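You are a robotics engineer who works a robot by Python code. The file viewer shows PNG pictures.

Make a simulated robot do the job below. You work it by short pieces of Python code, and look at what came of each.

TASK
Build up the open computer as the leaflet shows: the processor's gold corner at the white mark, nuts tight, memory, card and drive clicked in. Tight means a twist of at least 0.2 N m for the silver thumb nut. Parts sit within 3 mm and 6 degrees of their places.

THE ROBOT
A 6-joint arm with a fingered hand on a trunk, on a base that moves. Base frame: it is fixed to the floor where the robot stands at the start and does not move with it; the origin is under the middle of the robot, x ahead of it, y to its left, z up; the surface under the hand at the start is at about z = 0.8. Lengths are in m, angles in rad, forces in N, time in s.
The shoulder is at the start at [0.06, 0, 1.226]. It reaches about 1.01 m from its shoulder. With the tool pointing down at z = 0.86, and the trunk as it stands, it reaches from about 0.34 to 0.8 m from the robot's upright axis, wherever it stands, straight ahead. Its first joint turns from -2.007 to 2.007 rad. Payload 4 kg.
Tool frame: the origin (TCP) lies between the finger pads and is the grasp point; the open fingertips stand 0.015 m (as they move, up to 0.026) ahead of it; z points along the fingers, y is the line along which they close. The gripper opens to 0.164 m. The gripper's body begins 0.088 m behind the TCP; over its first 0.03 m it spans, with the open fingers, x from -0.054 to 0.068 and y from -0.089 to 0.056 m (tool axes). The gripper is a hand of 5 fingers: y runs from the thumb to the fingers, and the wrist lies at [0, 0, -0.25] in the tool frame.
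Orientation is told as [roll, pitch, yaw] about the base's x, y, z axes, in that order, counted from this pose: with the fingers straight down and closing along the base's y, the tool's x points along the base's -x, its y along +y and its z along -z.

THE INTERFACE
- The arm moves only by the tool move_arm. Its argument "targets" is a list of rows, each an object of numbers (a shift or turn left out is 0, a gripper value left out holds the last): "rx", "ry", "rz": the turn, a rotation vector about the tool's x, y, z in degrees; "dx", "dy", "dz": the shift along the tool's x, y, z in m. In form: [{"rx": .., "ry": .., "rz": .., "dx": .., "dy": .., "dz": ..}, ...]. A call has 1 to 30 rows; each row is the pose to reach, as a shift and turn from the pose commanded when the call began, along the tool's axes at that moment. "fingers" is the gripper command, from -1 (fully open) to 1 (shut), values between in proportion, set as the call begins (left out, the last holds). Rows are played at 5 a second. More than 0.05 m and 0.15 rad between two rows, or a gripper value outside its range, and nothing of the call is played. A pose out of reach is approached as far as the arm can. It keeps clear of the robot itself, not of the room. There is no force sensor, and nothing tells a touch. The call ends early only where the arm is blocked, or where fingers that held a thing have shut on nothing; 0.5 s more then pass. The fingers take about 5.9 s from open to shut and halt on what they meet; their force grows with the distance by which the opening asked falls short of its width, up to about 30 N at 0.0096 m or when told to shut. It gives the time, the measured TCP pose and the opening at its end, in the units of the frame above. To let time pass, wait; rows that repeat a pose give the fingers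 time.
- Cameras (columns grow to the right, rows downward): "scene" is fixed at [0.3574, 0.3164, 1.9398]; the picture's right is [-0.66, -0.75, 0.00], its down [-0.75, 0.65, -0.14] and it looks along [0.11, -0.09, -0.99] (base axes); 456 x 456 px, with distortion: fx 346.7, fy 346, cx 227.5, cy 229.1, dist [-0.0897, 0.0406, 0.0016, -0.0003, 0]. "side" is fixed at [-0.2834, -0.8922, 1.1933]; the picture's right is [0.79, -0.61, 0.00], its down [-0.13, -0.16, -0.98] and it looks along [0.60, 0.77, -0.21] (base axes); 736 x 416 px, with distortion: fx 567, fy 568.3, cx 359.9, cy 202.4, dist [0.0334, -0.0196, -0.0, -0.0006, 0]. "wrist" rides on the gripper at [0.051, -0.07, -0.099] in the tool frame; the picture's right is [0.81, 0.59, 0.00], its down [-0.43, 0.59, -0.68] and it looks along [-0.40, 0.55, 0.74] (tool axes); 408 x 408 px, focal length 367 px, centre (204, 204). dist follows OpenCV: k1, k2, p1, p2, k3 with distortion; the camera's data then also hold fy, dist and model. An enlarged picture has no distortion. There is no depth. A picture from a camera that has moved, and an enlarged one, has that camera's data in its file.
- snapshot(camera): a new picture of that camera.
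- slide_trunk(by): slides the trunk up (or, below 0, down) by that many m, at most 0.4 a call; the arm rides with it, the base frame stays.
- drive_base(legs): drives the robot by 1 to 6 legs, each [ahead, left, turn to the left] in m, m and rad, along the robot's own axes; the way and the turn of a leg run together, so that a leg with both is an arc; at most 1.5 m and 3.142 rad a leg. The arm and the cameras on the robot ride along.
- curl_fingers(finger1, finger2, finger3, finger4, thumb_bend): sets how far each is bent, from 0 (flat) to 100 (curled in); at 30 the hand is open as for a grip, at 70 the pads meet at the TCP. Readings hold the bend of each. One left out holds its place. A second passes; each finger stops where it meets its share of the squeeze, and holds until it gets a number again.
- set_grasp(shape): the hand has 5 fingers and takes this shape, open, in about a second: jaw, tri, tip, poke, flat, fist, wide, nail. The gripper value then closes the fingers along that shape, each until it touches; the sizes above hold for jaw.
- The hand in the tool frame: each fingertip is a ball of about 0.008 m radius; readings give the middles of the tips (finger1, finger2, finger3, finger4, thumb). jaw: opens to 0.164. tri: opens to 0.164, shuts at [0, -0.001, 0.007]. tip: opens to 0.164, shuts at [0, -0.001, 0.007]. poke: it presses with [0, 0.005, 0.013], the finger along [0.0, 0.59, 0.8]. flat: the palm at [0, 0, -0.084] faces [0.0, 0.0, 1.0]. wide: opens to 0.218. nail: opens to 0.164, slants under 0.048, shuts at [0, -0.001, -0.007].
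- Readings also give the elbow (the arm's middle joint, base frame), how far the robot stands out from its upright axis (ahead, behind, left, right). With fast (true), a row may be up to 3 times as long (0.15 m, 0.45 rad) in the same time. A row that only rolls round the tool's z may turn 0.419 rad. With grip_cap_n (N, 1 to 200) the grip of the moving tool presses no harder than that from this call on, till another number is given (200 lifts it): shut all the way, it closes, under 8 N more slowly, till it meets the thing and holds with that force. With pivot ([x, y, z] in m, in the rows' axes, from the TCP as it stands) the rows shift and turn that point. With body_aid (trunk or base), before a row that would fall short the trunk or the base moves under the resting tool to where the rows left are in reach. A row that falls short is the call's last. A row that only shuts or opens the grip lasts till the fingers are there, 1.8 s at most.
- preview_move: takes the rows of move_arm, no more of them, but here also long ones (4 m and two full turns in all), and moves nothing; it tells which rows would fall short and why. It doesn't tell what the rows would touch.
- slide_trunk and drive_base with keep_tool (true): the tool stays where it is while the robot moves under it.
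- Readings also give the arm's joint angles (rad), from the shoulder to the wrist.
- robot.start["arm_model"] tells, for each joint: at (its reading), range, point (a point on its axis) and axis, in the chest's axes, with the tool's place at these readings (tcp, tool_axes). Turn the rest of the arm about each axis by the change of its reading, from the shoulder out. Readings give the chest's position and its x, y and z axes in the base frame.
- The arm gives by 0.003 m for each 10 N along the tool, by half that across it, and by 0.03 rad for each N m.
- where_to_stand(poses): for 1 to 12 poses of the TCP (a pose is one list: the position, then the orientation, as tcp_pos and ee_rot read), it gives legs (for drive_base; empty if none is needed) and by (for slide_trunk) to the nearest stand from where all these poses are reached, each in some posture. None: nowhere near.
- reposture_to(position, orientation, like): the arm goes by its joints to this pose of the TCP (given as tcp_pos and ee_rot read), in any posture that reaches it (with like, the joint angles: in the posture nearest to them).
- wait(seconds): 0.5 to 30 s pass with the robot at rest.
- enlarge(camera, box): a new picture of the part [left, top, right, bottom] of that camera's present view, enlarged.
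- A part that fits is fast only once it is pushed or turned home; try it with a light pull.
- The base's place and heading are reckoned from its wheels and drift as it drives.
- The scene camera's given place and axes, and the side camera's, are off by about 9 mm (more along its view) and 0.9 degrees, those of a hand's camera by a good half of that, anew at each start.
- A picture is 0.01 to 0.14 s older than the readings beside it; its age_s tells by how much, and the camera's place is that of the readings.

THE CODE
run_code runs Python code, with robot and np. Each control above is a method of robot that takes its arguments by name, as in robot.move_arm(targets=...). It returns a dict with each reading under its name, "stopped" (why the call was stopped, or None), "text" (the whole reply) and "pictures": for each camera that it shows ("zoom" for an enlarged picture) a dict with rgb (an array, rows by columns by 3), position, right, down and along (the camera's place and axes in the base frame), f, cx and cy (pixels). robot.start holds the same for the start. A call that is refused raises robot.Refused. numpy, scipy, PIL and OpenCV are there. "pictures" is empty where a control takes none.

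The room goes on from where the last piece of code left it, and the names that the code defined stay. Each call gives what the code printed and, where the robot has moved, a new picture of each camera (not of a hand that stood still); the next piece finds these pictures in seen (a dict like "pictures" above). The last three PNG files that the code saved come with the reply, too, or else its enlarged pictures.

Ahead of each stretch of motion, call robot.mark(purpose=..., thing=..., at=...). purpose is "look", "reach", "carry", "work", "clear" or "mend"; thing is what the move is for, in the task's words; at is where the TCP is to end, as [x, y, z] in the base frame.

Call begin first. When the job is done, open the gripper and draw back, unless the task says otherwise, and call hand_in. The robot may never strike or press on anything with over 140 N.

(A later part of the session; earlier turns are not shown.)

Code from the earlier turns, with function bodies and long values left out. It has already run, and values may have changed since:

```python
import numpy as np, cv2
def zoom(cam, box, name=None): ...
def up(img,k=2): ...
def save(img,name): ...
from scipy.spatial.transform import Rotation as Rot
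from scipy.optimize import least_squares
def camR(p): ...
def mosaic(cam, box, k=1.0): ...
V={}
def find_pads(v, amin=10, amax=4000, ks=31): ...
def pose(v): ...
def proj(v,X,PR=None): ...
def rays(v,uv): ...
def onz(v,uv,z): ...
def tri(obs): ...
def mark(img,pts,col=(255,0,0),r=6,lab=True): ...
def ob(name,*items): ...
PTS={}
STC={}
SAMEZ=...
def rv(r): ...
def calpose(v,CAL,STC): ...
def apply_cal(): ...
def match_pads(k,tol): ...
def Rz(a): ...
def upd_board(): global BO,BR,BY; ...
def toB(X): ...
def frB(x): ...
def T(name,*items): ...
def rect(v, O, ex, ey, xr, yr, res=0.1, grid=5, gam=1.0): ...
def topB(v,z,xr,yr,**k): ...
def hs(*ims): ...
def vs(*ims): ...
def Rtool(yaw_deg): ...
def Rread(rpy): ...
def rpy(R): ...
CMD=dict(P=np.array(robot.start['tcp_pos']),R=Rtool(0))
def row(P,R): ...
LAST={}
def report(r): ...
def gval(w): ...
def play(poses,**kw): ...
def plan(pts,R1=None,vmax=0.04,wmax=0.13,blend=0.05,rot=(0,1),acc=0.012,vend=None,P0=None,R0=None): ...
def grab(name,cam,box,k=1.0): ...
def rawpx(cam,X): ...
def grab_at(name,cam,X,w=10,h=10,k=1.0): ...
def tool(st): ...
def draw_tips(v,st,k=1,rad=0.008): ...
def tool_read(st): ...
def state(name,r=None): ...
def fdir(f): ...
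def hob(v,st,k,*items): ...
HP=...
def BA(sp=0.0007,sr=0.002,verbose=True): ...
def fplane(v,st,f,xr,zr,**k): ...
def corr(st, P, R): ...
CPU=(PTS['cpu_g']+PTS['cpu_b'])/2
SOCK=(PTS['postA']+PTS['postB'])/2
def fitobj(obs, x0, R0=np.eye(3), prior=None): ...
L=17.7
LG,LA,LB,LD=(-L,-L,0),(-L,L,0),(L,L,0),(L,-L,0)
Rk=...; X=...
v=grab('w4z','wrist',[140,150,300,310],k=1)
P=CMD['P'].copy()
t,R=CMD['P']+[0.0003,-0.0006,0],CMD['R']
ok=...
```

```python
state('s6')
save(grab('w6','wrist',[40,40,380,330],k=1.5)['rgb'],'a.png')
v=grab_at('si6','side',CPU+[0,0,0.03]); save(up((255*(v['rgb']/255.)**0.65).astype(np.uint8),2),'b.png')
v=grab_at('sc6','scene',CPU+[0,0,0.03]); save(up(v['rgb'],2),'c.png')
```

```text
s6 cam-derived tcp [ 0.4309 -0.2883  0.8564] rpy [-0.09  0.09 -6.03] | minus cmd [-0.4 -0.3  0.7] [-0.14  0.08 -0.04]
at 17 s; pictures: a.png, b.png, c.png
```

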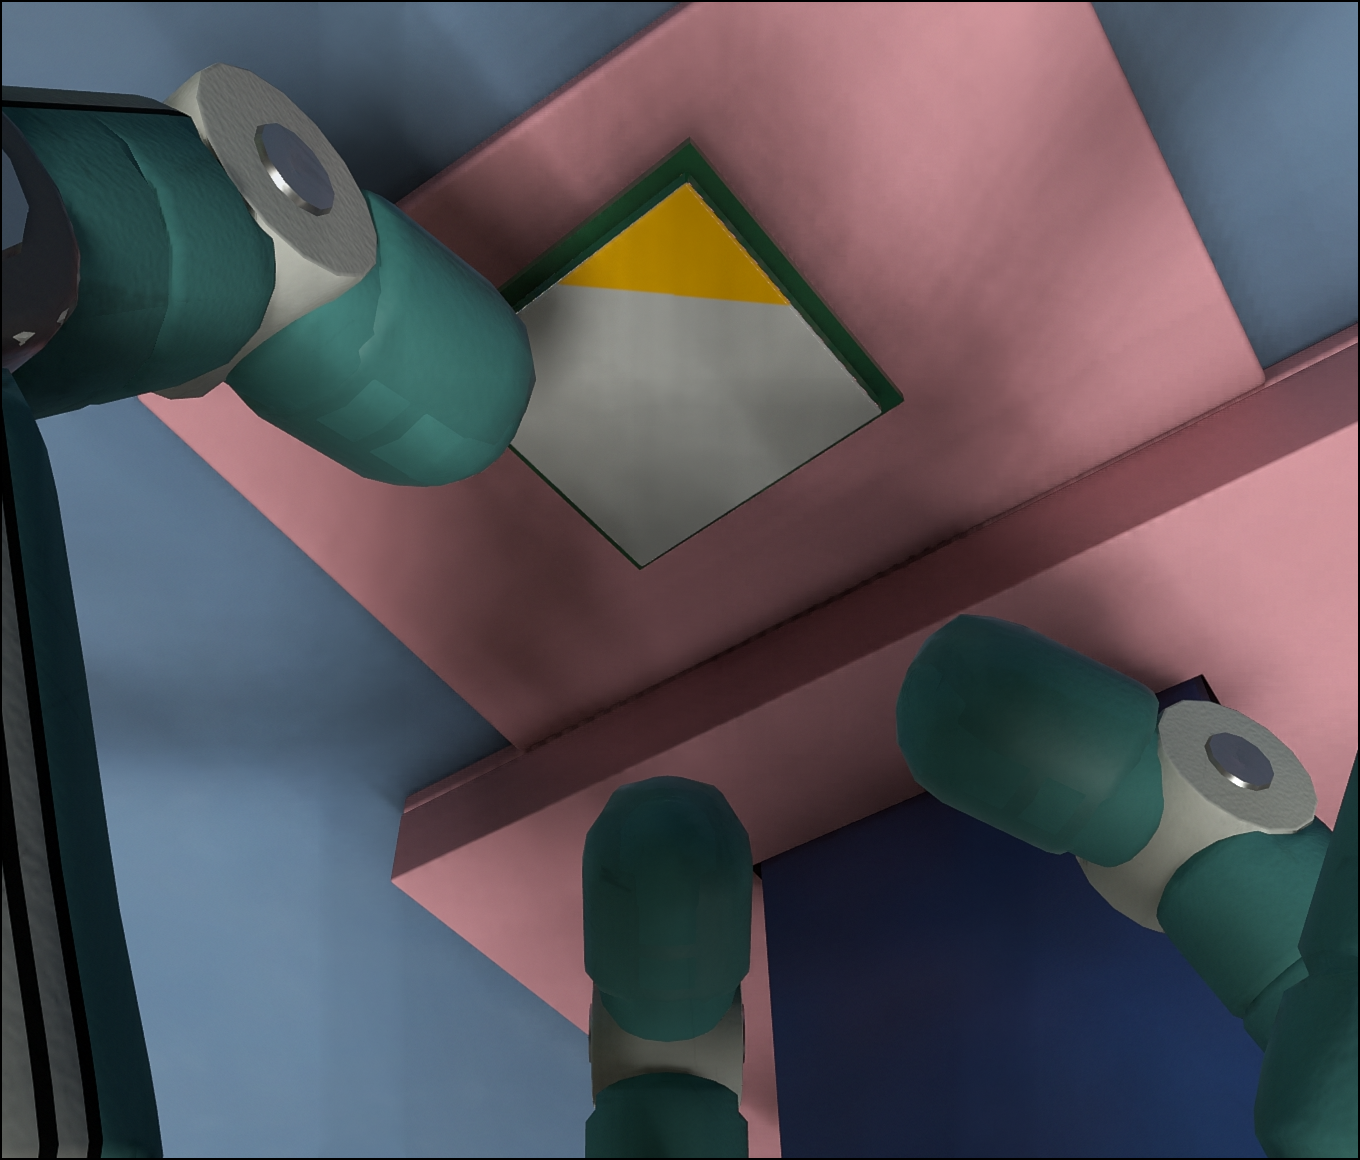

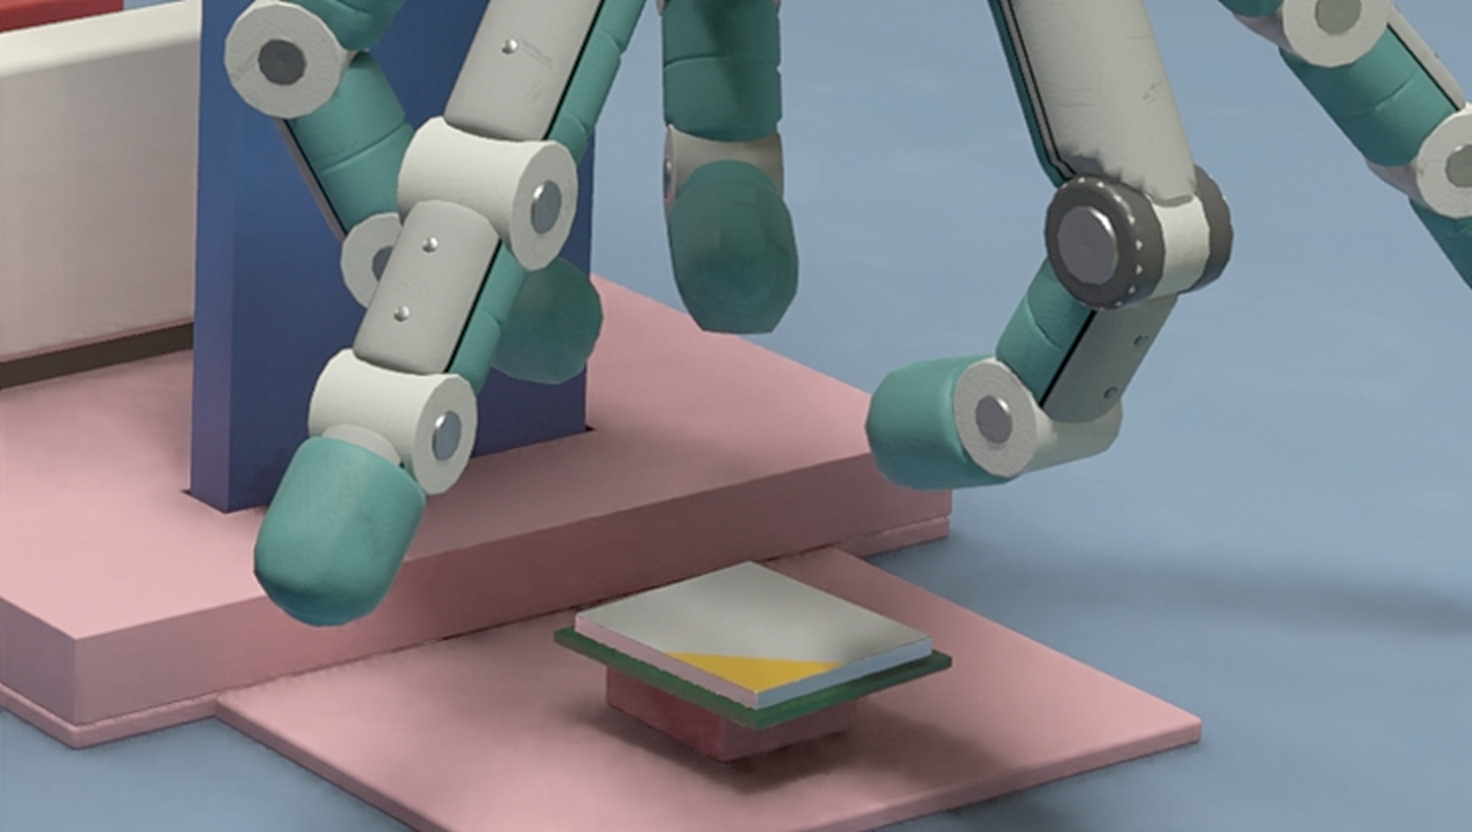

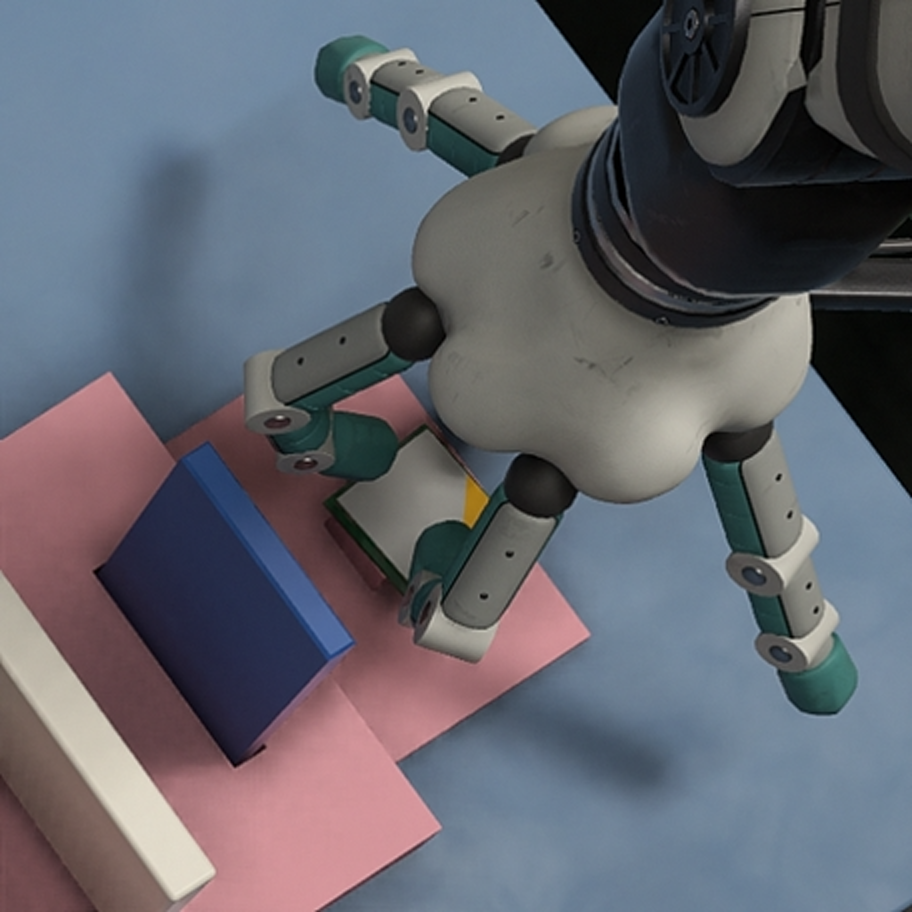

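```python
ob('foam2',('w6',390,881,1)); ob('drv_f',('w6',1201,677,1))
ob('cpu2_g',('w6',688,181.5,1),('si6',757,692,2)); ob('cpu2_a',('w6',882,411,1),('si6',575,613,2)); ob('cpu2_b',('w6',641,567,1),('si6',750,561,2),('sc6',338,501,2)); ob('cpu2_d',('si6',932,640,2),('sc6',425,429,2))
SAMEZ+=[('cpu_g','cpu2_g'),('cpu_g','cpu2_a'),('cpu_g','cpu2_b'),('cpu_g','cpu2_d')]
hob('si6','s6',2,(2,'n2',282,61),(5,'m2',1087,246),(5,'m3',993,419),(4,'f2',1337,14))
hob('sc6','s6',2,(3,'n2',277,421),(3,'n3',306,462),(4,'f2',410,120),(4,'f3',354,90))
hob('w6','s6',1,(5,'m3',299,167),(2,'n3',1240,758))
HP.update(n2r=.066,n2z=-.04,n3r=.053,n3z=-.011,m2r=.066,m2z=-.04,m3r=.053,m3z=-.011)
BA(sp=0.001)
t,R=tool('s6'); print(t,rpy(R),(t-CMD['P'])*1e3)
for a,b in (((703,329),(713,784)),((771,333),(625,782))):
    X,e=tri([(V['si6'],np.array(a)/2),(V['w6'],b)]); p=(X-t)@R*1e3; print(p,e,'r',p@fdir(3)[0],'lat',p@fdir(3)[1])
for n in ('cpu2_g','cpu2_a','cpu2_b','cpu2_d'): print(n,PTS[n])
save(vs(hs(fplane(V['si6'],'s6',2,(15,70),(-25,10),res=.07,gam=.5),fplane(V['si6'],'s6',5,(15,70),(-25,10),res=.07,gam=.5)),hs(fplane(V['w6'],'s6',2,(15,70),(-25,10),res=.07,gam=.5),rect(V['si6'],t+R@fdir(3)[0]*0.025,R@fdir(3)[1],-R[:,2],(-27,27),(-10,25),res=.07,gam=.5))),'a.png')
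```

```text
scene [-0.0056  0.0053  0.0017 -0.0023 -0.0008 -0.0034] sd [0.0015 0.0013 0.003  0.0007 0.001  0.0014]
side [-0.0012  0.0042 -0.0041  0.0058 -0.0042  0.0014] sd [0.0015 0.0007 0.0029 0.0003 0.0013 0.0004]
wrist [-0.0009  0.0021 -0.0063 -0.0034  0.0007  0.0037] sd [0.0002 0.0003 0.0005 0.0011 0.0012 0.0011]
zb 0.8147037026392947 0.0006804775554756017 board [212.4826 282.4231   0.0002] [0.4959 0.1675 0.8147] -7.774010301480916
s0 [ 0.1924 -0.4266 -0.0201 -1.2942 -0.7649  0.6428]
s1 [-0.0623 -0.4543 -0.1863  0.0433 -0.1716  0.5565]
s2 [-0.5775  0.9588  0.7745 -0.0307 -0.0521 -0.2837]
s6 [ 0.515  -0.1974 -0.4006  1.4883 -0.7522 -0.7885]
{'g2r': np.float64(62.2), 'g2z': np.float64(-39.5), 'g3r': np.float64(50.6), 'g3z': np.float64(-7.2), 'f2r': np.float64(82.5), 'f2z': np.float64(-52.7), 'f3r': np.float64(105.1), 'f3z': np.float64(-27.5), 'o2r': np.float64(74.7), 'o2z': np.float64(-45.7), 'o3r': np.float64(86.0), 'o3z': np.float64(-13.8), 'w2': np.float64(8.6), 'w3': np.float64(7.9), 'wt2': np.float64(9.9), 'wt3': np.float64(8.7), 't2r': np.float64(63.7), 't2z': np.float64(-40.2), 't3r': np.float64(44.7), 't3z': np.float64(-11.9), 'n2r': np.float64(69.6), 'n2z': np.float64(-43.2), 'n3r': np.float64(52.2), 'n3z': np.float64(-13.6), 'm2r': np.float64(69.6), 'm2z': np.float64(-43.2), 'm3r': np.float64(53.0), 'm3z': np.float64(-13.6)}
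[0.  0.2 0.7 0.3 0.6 1.6 0.5 0.4 0.8 0.6 0.5 0.7 1.5 0.2 0.3 0.7 1.5 1.8 1.  0.4 0.5 0.2 1.2 1.6 0.6 0.5 1.1 2.7 1.9 2.5 0.2 0.2 0.6 0.5 0.5 0.3 0.3 0.  0.5
 1.5 0.6 0.8 0.5 0.6 0.8 1.  0.1 0.6]
w_sock 5 rms 0.67 max 1.10 b_trix; w1 12 rms 0.88 max 2.09 drv_f; w6 5 rms 0.96 max 1.31 drv_f; si6 4 rms 0.77 max 1.20 cpu2_d; sc6 2 rms 1.11 max 1.25 cpu2_b; 
[ 0.4314 -0.2885  0.856 ] [ 0.0007  0.0586 -6.0755] [ 0.0666 -0.5154  0.2536]
[-11.7905  25.3983   0.8934] [0.16, 0.16] r 27.477900955334114 lat 5.3900090948752295
[-19.4147  19.5072   1.0769] [0.08, 0.08] r 27.193319073863375 lat -4.240843818874936
cpu2_g [ 0.4137 -0.3043  0.8195]
cpu2_a [ 0.4154 -0.2687  0.8195]
cpu2_b [ 0.4511 -0.2705  0.8195]
cpu2_d [ 0.4494 -0.306   0.8193]
at 17 s; pictures: a.png
```

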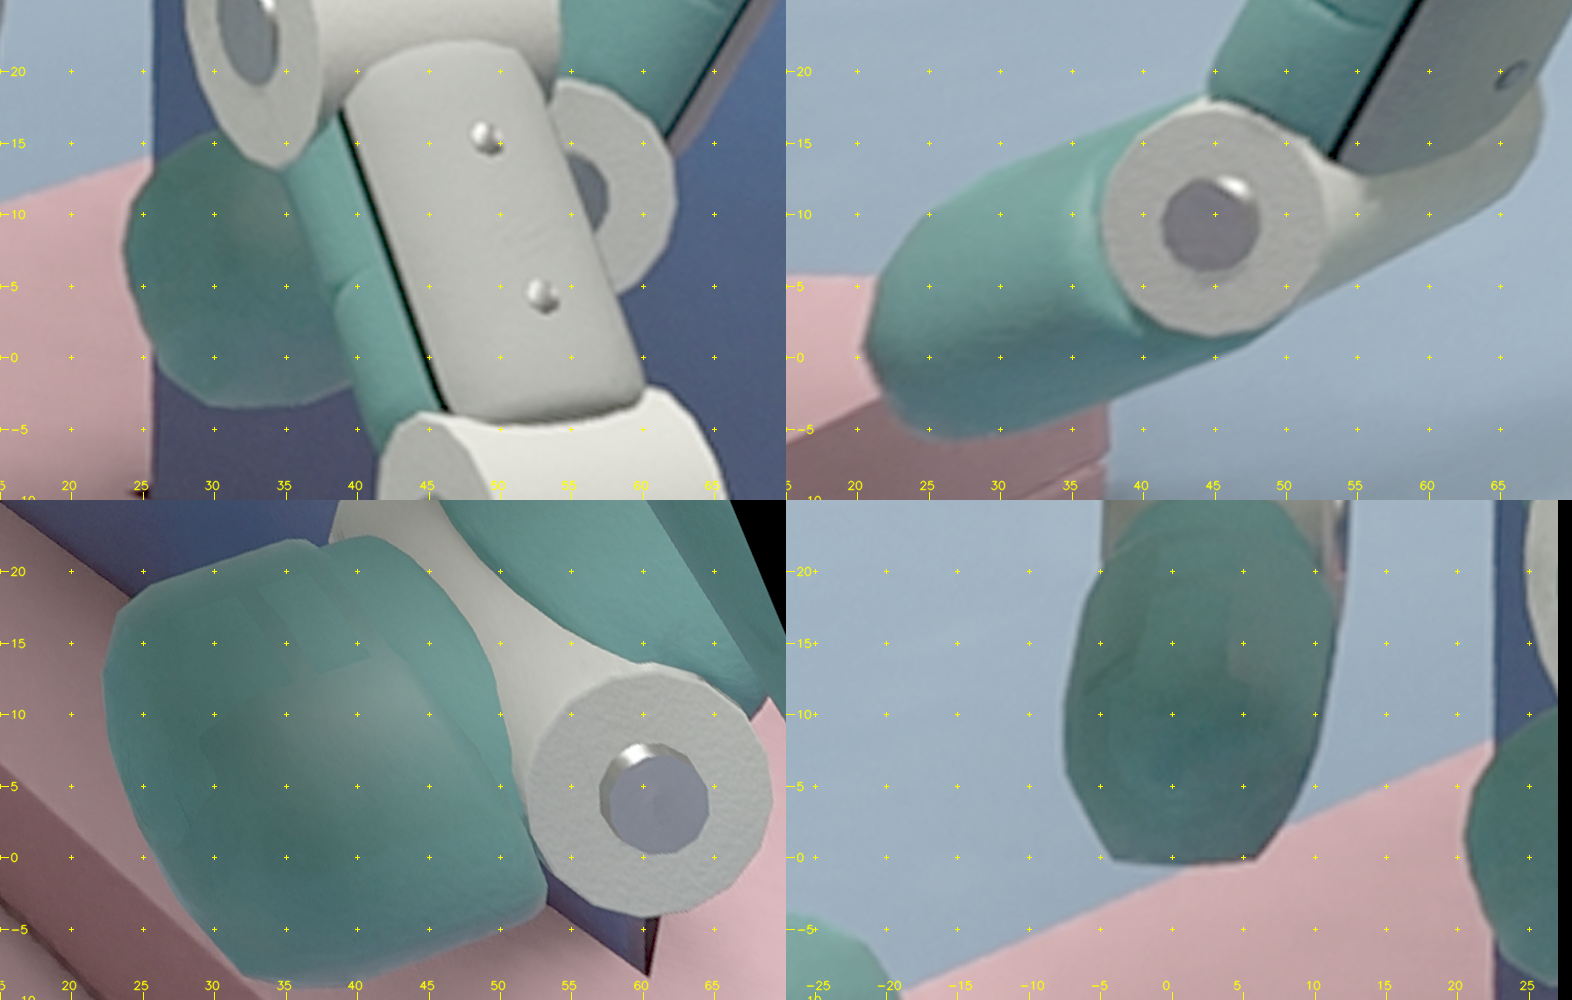

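```python
c=[PTS['cpu2_'+k] for k in 'gabd']; CPU=(c[0]+c[2])/2
e=c[2]-c[0]; CPUYAW=np.degrees(np.arctan2(e[1],e[0]))-45; print(CPU,np.mean(c,0),CPUYAW)
R1=Rtool(CPUYAW); G=CPU+[0,0,-0.0044-0.0007]+R1[:,1]*0.0029
Pc,Rc=corr('s6',G,R1); print(G,Pc,rpy(Rc))
robot.mark(purpose='reach',thing='processor',at=[float(a) for a in G])
r=play(plan([Pc+[0,0,0.022],Pc],Rc,vmax=0.01,acc=0.005,rot=(0,.5)))
state('s7')
save(grab('w7','wrist',[60,60,348,348],k=1.5)['rgb'],'b.png')
v=grab_at('si7','side',CPU); save(up((255*(v['rgb']/255.)**0.65).astype(np.uint8),2),'c.png')
```

```text
[ 0.4324 -0.2874  0.8195] [ 0.4324 -0.2874  0.8194] -2.84873231717404
[ 0.4325 -0.2845  0.8144] [ 0.4324 -0.284   0.8141] [ 0.0605 -0.0322 -2.7671]
t 18.7 stopped None tcp [0.4318, -0.2862, 0.8155] rot [ 0.    0.34 -2.75] | read-cmd mm [-0.6 -2.2  1.4] deg [-0.04  0.38  0.02]
  grip 0.0487 [0.0, 63.0, 63.0, 0.0, 51.0] q [0.654, 0.846, 0.0, 1.934, -0.005, 0.365, -2.171] chest [0.0017, -0.0002, 1.2266]
  tips [[112.2, -36.0, -11.9], [18.3, 26.5, -8.2], [-19.2, 25.6, -7.8], [-113.0, -36.6, -10.7], [-0.7, -32.8, -8.6]]
s7 cam-derived tcp [ 0.4332 -0.285   0.814 ] rpy [ 0.07  0.33 -2.85] | minus cmd [ 0.7 -1.  -0.1] [ 0.02  0.36 -0.09]
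at 19 s; pictures: scene, wrist, side, b.png, c.png
```

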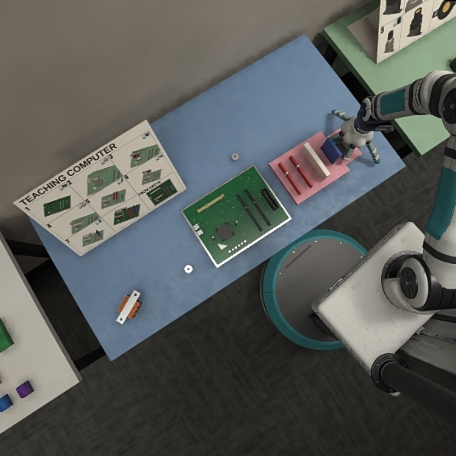

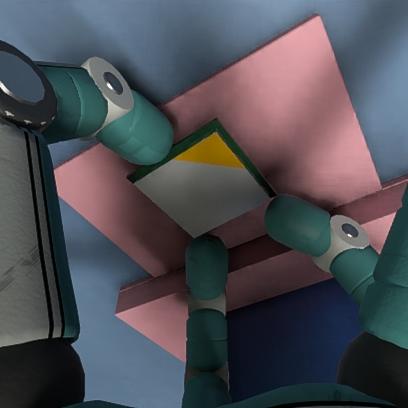

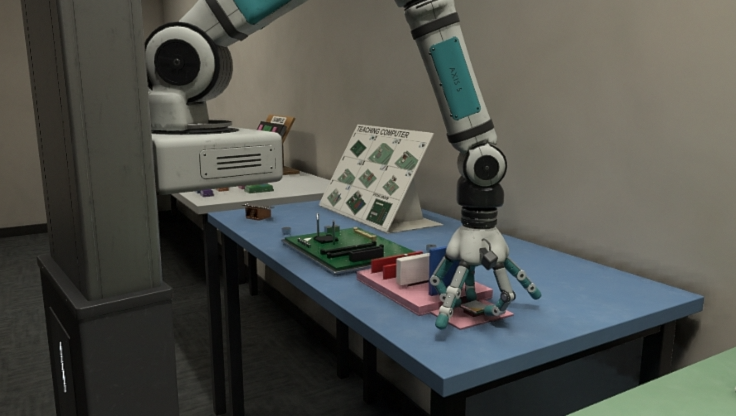

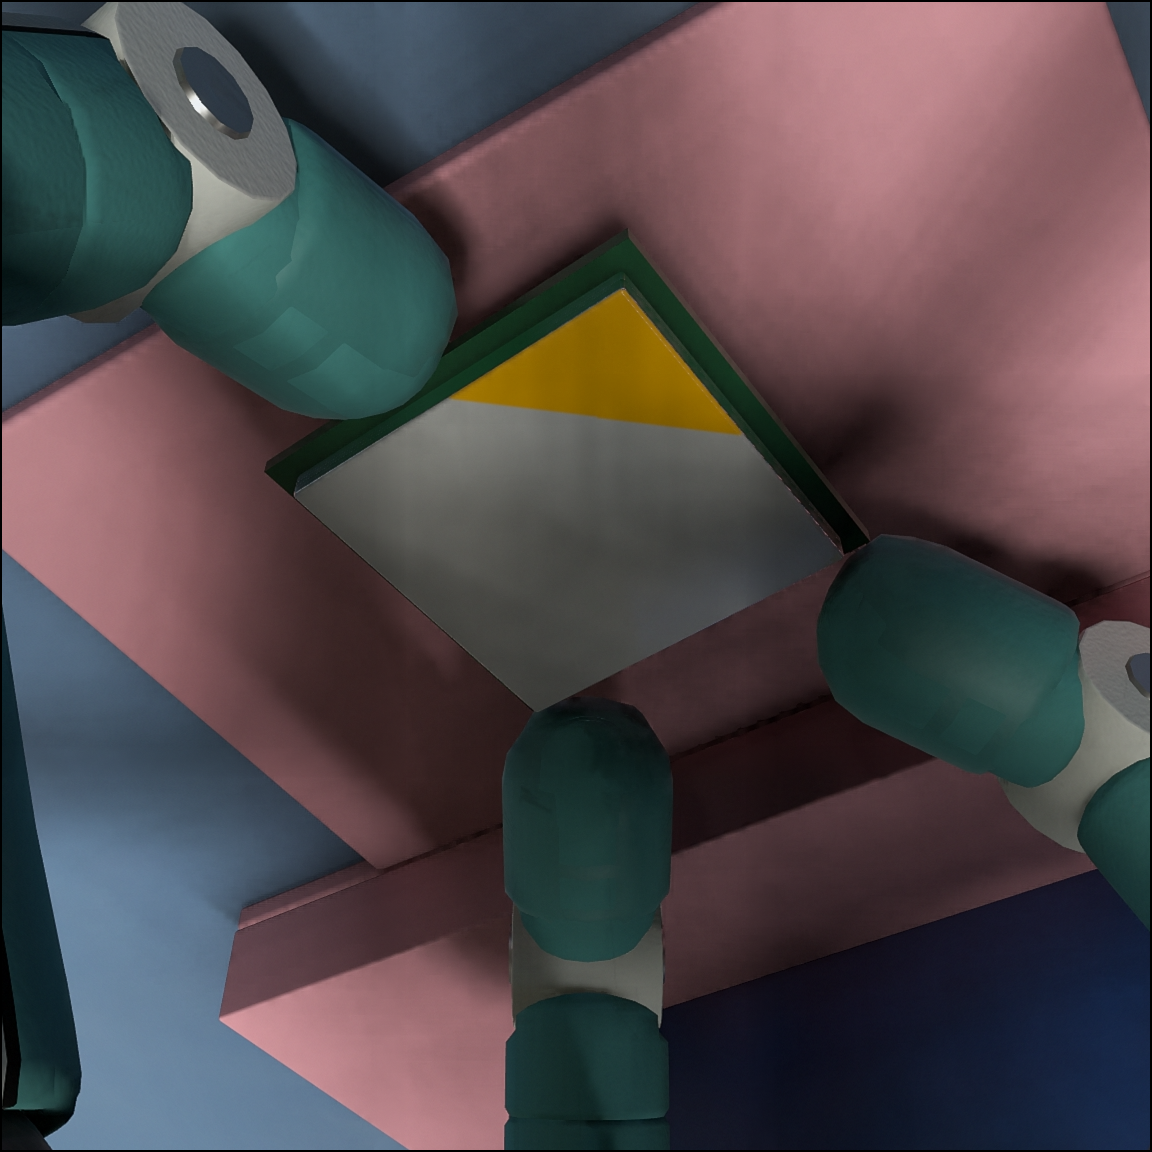

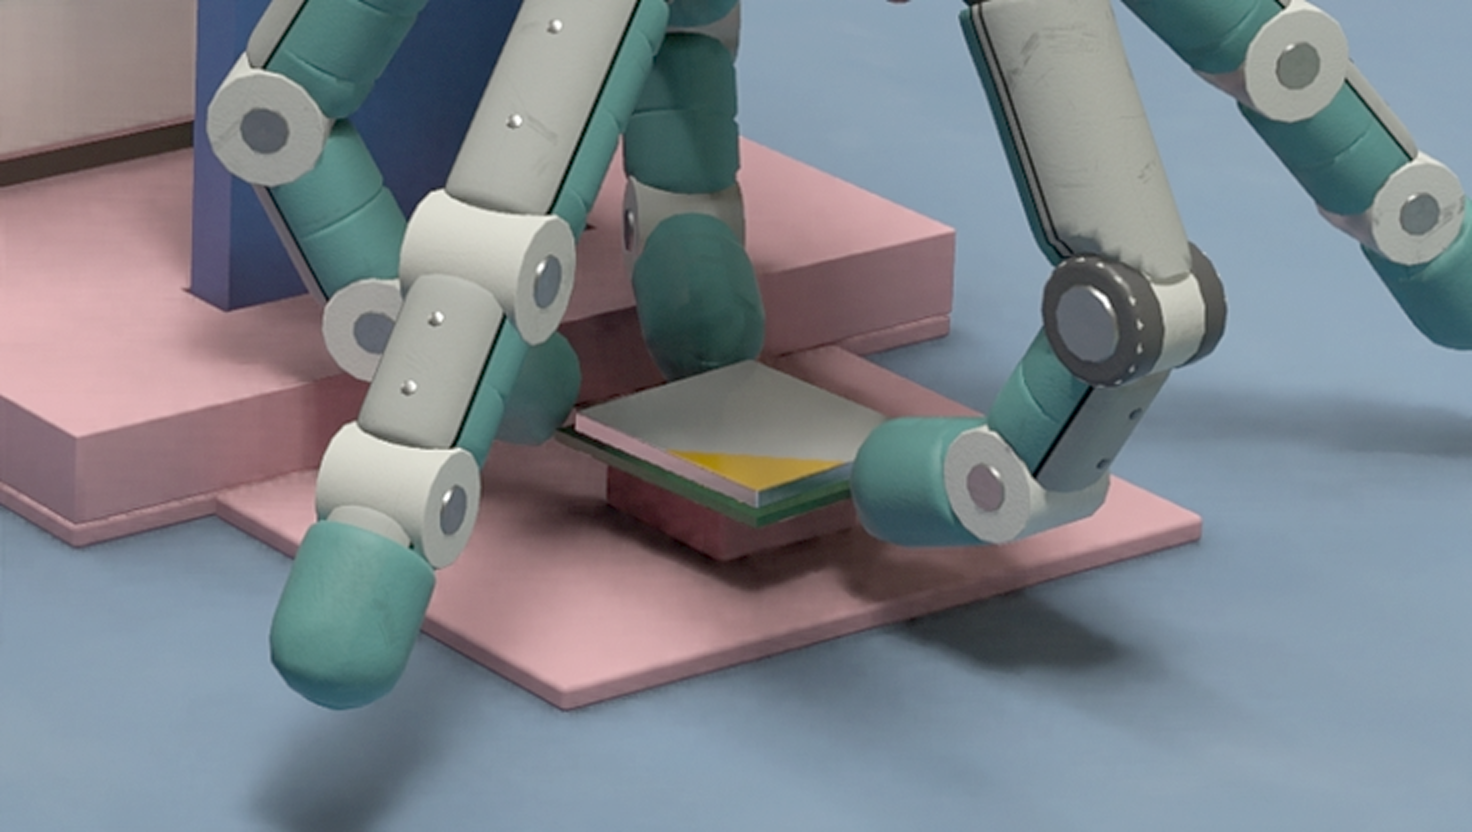

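```python
ob('foam2',('w7',219,1020,1)); ob('cpu2_g',('w7',624,287.5,1)); ob('cpu2_a',('w7',843,555,1)); ob('cpu2_b',('w7',537,712,1)); ob('cpu2_d',('w7',294,496,1))
hob('si7','s7',2,(2,'n2',264,130),(5,'m2',1084,324),(5,'m3',986,488),(4,'f2',1297,66),(4,'f3',1418,214),(1,'f2',547,280),(1,'f3',453,509))
BA(sp=0.001,verbose=False)
t,R=tool('s7'); print(t,rpy(R))
for k in 'gabd': print((PTS['cpu2_'+k]-t)@R*1e3)
```

```text
[ 0.4332 -0.285   0.8146] [ 0.1128  0.2294 -2.7665]
[ 18.632  -20.2577  -4.6402]
[18.6108 15.288  -4.5633]
[-17.0964  15.3879  -4.7317]
[-17.2026 -20.1095  -4.6462]
at 19 s; pictures: none, as the robot has not moved
```

```python
Pn=CMD['P']+R@np.array([0.0006,0.0003,0.0005])
r=play([(Pn,CMD['R'])]*3,fingers=gval(0.033),grip_cap_n=5)
state('s8')
save(grab('w8','wrist',[60,60,348,348],k=1.5)['rgb'],'b.png')
v=grab_at('si8','side',CPU); save(up((255*(v['rgb']/255.)**0.65).astype(np.uint8),2),'c.png')
```

```text
t 20.4 stopped None tcp [0.431, -0.2844, 0.8154] rot [ 0.    0.34 -2.75] | read-cmd mm [-0.9 -0.8  1.8] deg [-0.04  0.38  0.02]
  grip 0.0398 [19.0, 66.0, 66.0, 20.0, 53.0] q [0.654, 0.845, 0.0, 1.939, -0.005, 0.361, -2.171] chest [0.0017, -0.0, 1.2266]
  tips [[98.3, -31.8, -0.2], [13.9, 21.4, -7.6], [-14.9, 23.1, -8.1], [-97.1, -31.9, -0.5], [-0.3, -29.2, -7.3]]
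s8 cam-derived tcp [ 0.4308 -0.2844  0.8139] rpy [-0.02  0.22 -2.59] | minus cmd [-1.  -0.8  0.3] [-0.07  0.25  0.17]
at 20 s; pictures: scene, wrist, side, b.png, c.png
```

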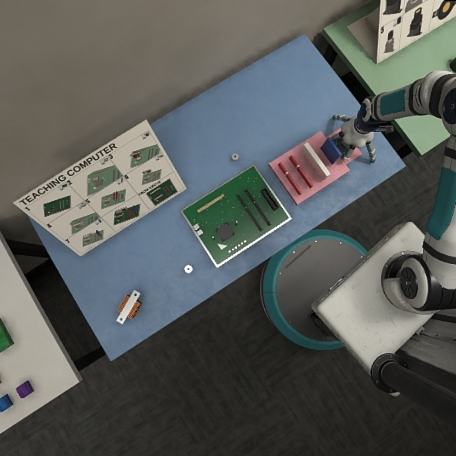

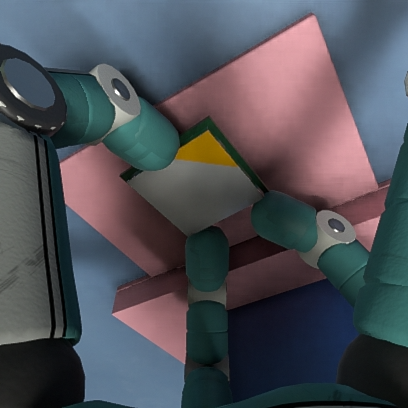

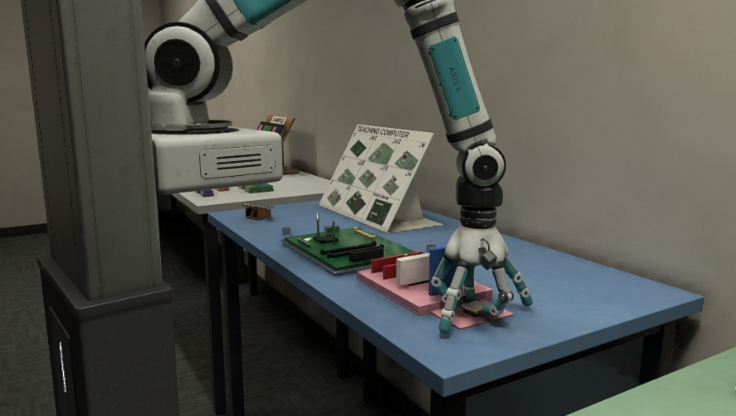

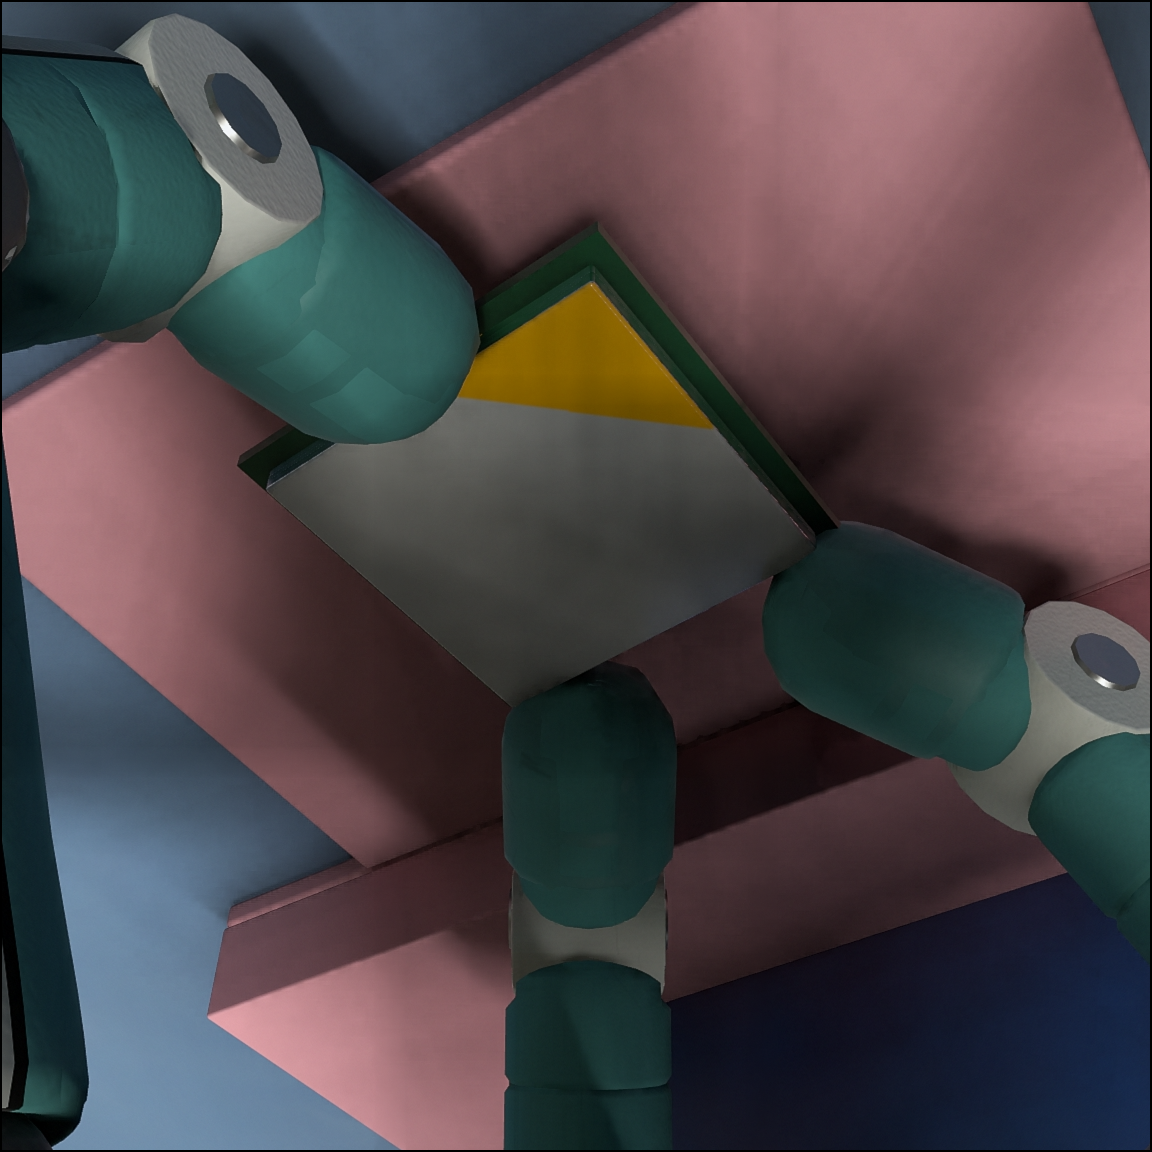

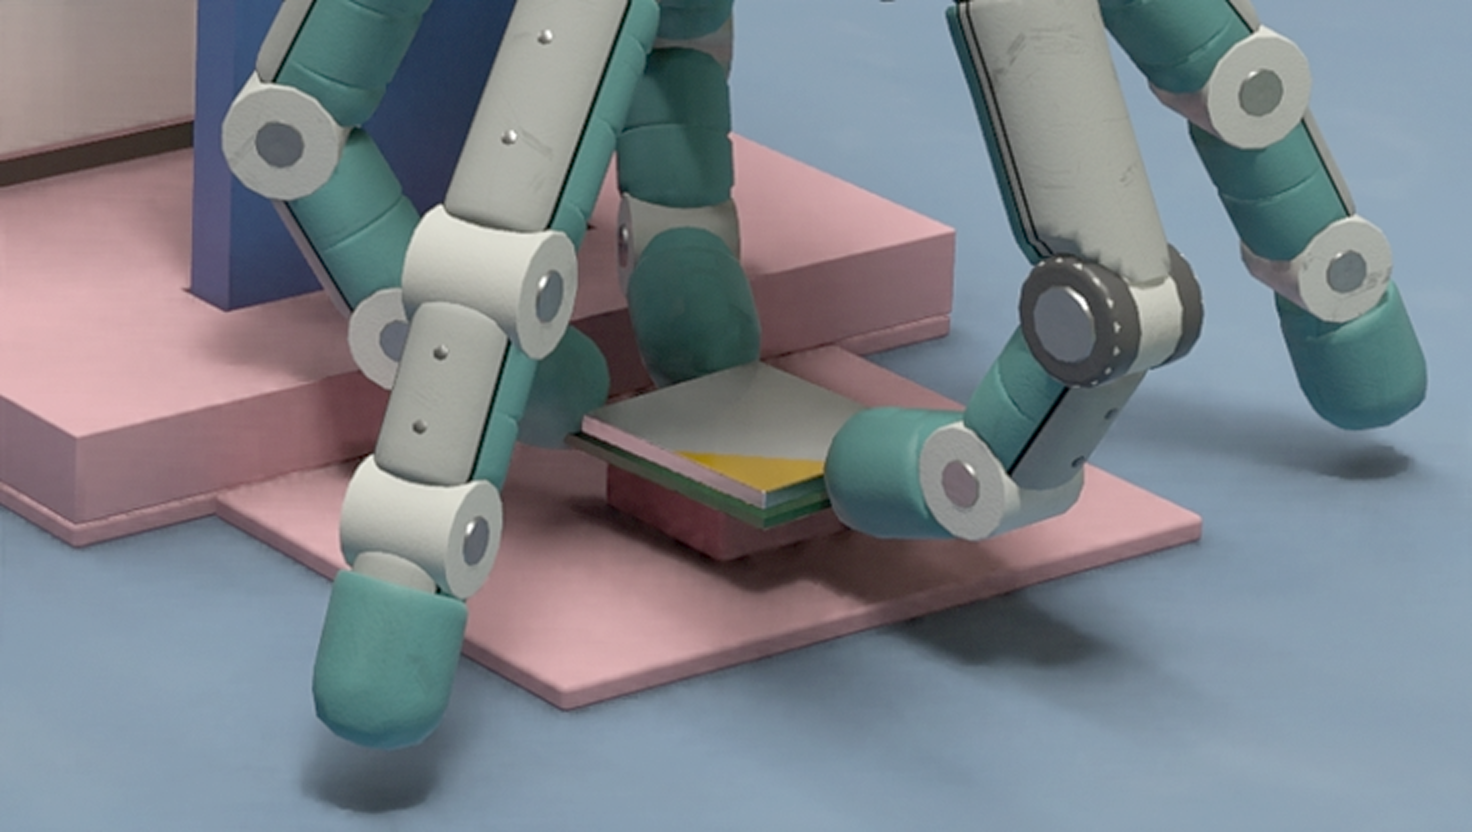

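```python
robot.mark(purpose='carry',thing='processor',at=[float(SOCK[0]),float(SOCK[1]),0.826])
report(robot.curl_fingers(finger1=0,finger4=0))
r=play(plan([CMD['P']+[0,0,0.012]],vmax=0.005,acc=0.003))
state('s9')
v=grab('w9','wrist',[60,60,348,348],k=1.5); save(hs(V['w8']['rgb'][150:850,150:950],v['rgb'][150:850,150:950]),'b.png')
v=grab_at('si9','side',CPU); save(up((255*(v['rgb']/255.)**0.65).astype(np.uint8),2),'c.png')
```

```text
t 21.4 stopped None tcp [0.431, -0.2844, 0.8154] rot [ 0.    0.34 -2.75] | read-cmd mm [-0.9 -0.8  1.8] deg [-0.04  0.38  0.02]
  grip 0.0871 [16.0, 66.0, 66.0, 16.0, 53.0] q [0.654, 0.845, 0.0, 1.939, -0.005, 0.361, -2.173] chest [0.0017, -0.0, 1.2266]
  tips [[101.7, -33.1, -1.5], [13.9, 21.4, -7.6], [-14.9, 23.1, -8.1], [-102.3, -32.6, -2.3], [-0.3, -29.2, -7.3]]
t 22.7 stopped None tcp [0.4307, -0.2857, 0.8269] rot [ 0.    0.34 -2.75] | read-cmd mm [-1.2 -2.1  1.3] deg [-0.04  0.38  0.02]
  grip 0.0877 [16.0, 66.0, 66.0, 16.0, 53.0] q [0.656, 0.815, 0.0, 1.951, -0.005, 0.379, -2.173] chest [0.0018, -0.0002, 1.2266]
  tips [[102.2, -32.5, -3.4], [13.9, 21.4, -7.6], [-15.1, 21.4, -8.5], [-102.3, -32.6, -2.3], [-0.3, -29.2, -7.3]]
s9 cam-derived tcp [ 0.431  -0.2838  0.8262] rpy [-0.02  0.31 -2.76] | minus cmd [-0.9 -0.2  0.6] [-0.06  0.35  0.01]
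at 23 s; pictures: scene, wrist, side, b.png, c.png
```

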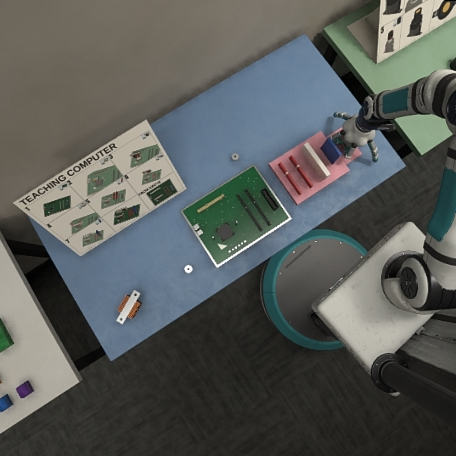

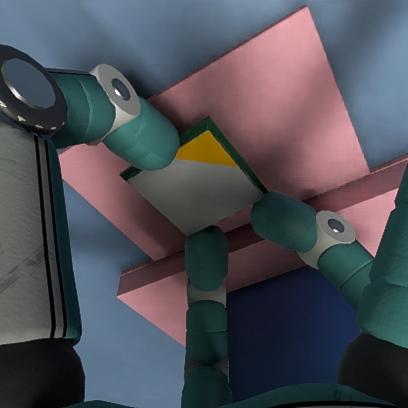

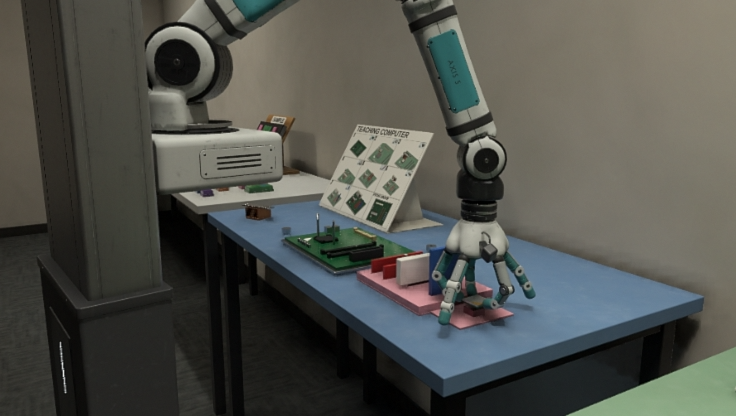

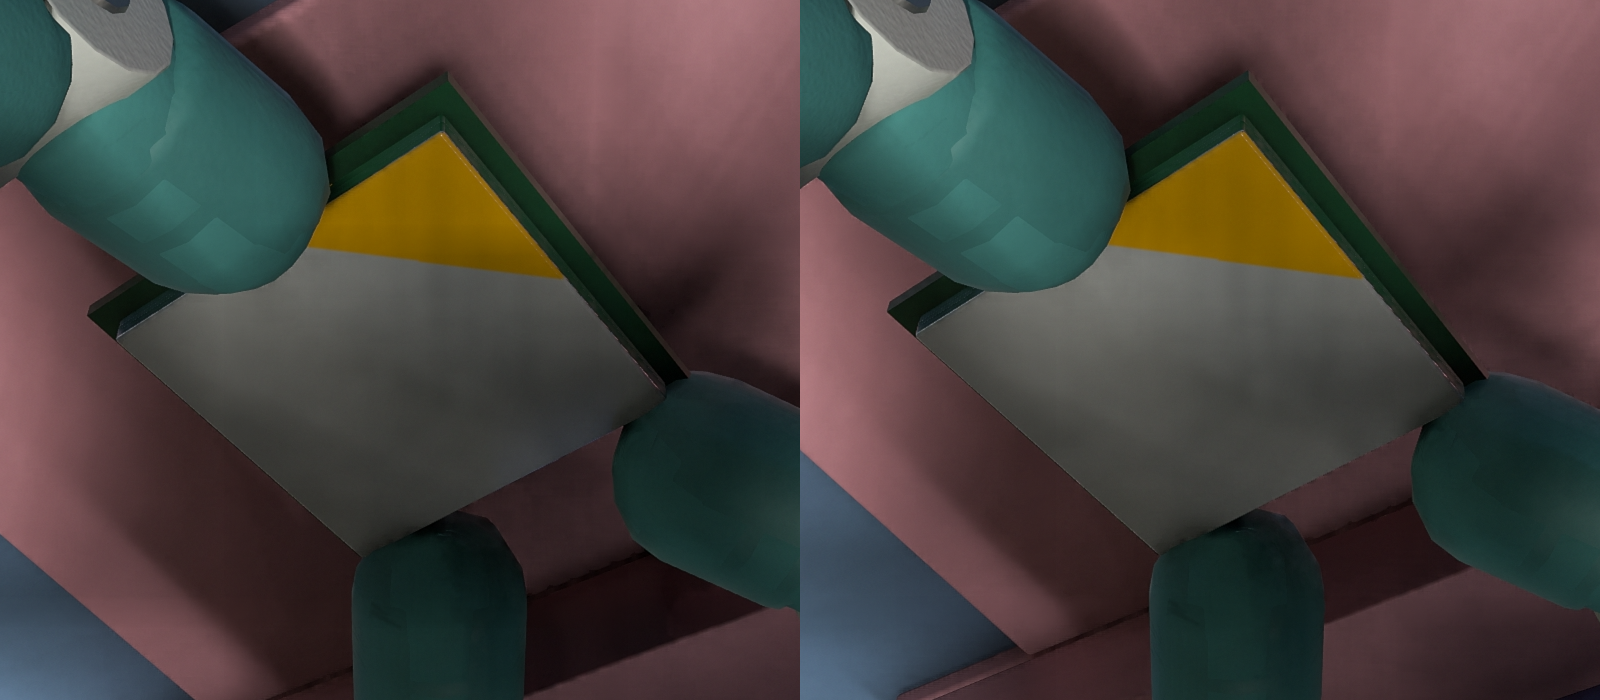

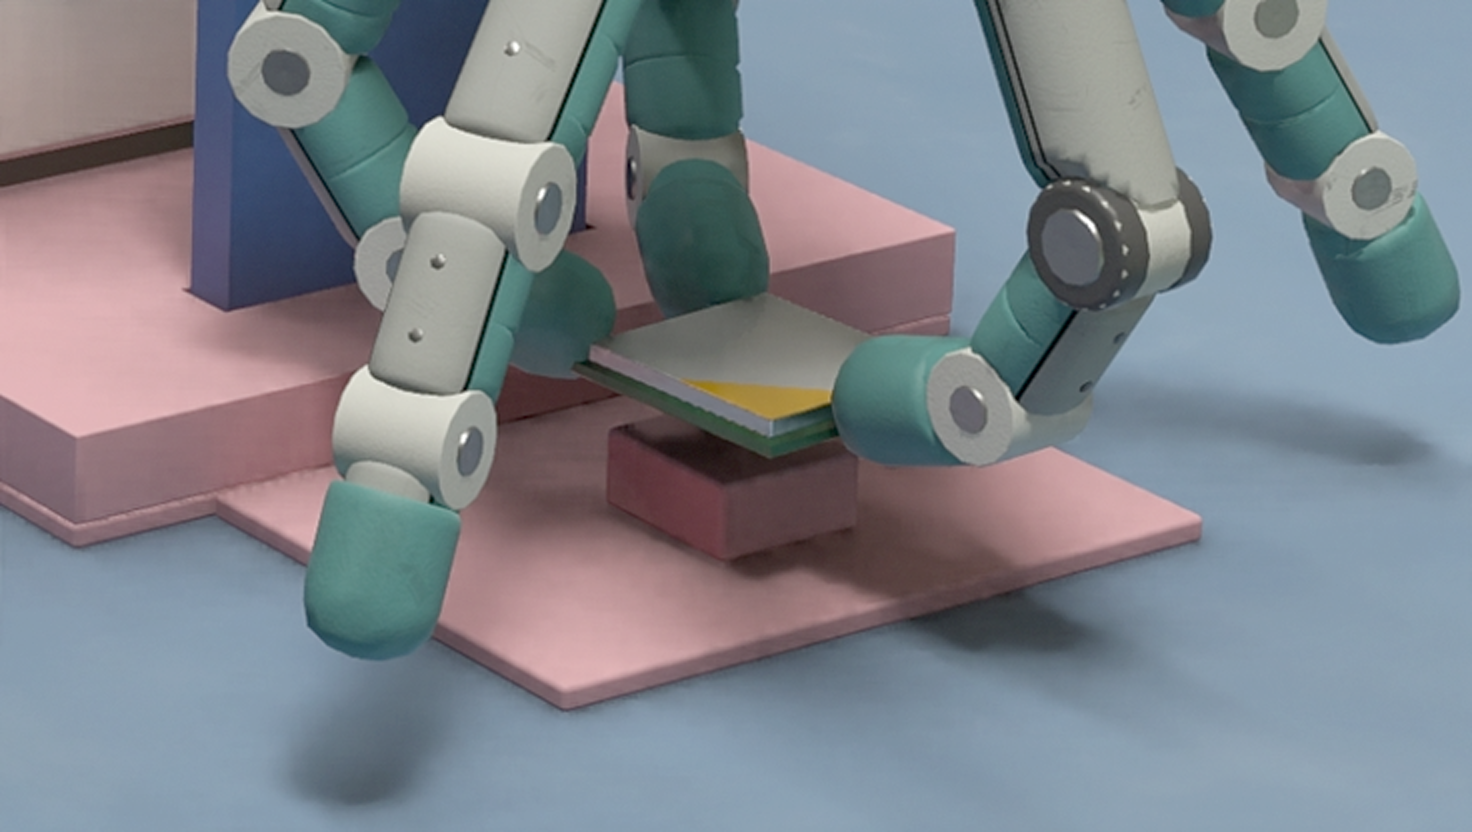

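```python
r=robot.curl_fingers(finger1=0,finger4=0); report(r); print(r['text'])
```

```text
t 23.5 stopped None tcp [0.4308, -0.2853, 0.827] rot [ 0.    0.34 -2.75] | read-cmd mm [-1.1 -1.7  1.4] deg [-0.04  0.38  0.02]
  grip 0.0927 [11.0, 66.0, 66.0, 13.0, 53.0] q [0.654, 0.815, 0.0, 1.951, -0.005, 0.379, -2.171] chest [0.0017, -0.0002, 1.2266]
  tips [[107.1, -34.8, -7.4], [13.9, 21.4, -7.6], [-15.1, 21.4, -8.5], [-105.3, -34.2, -4.9], [-0.3, -29.2, -7.3]]
clock: 23.5
tcp_pos: [0.4308, -0.2853, 0.827]
ee_rot: [0.0, 0.006, -0.048]
grip_width: 0.0927
shape: fingers
bend: [11.0, 66.0, 66.0, 13.0, 53.0]
fingertips: [[0.1071, -0.0348, -0.0074], [0.0139, 0.0214, -0.0076], [-0.0151, 0.0214, -0.0085], [-0.1053, -0.0342, -0.0049], [-0.0003, -0.0292, -0.0073]]
joint angles: [0.654, 0.815, 0.0, 1.951, -0.005, 0.379, -2.171]
elbow: [0.2825, -0.1735, 1.4391]
trunk travel left (down, up): [-0.754, 0.236]
robot x, y, heading: [0.0025, 0.0001, 0.001]
stands out: [0.548, 0.308, 0.308, 0.379]
chest position: [0.0017, -0.0002, 1.2266]
chest axes: [[1.0, 0.0, -0.0013], [0.0, 1.0, 0.0004], [0.0013, -0.0004, 1.0]]
at 24 s; pictures: scene, wrist, side
```

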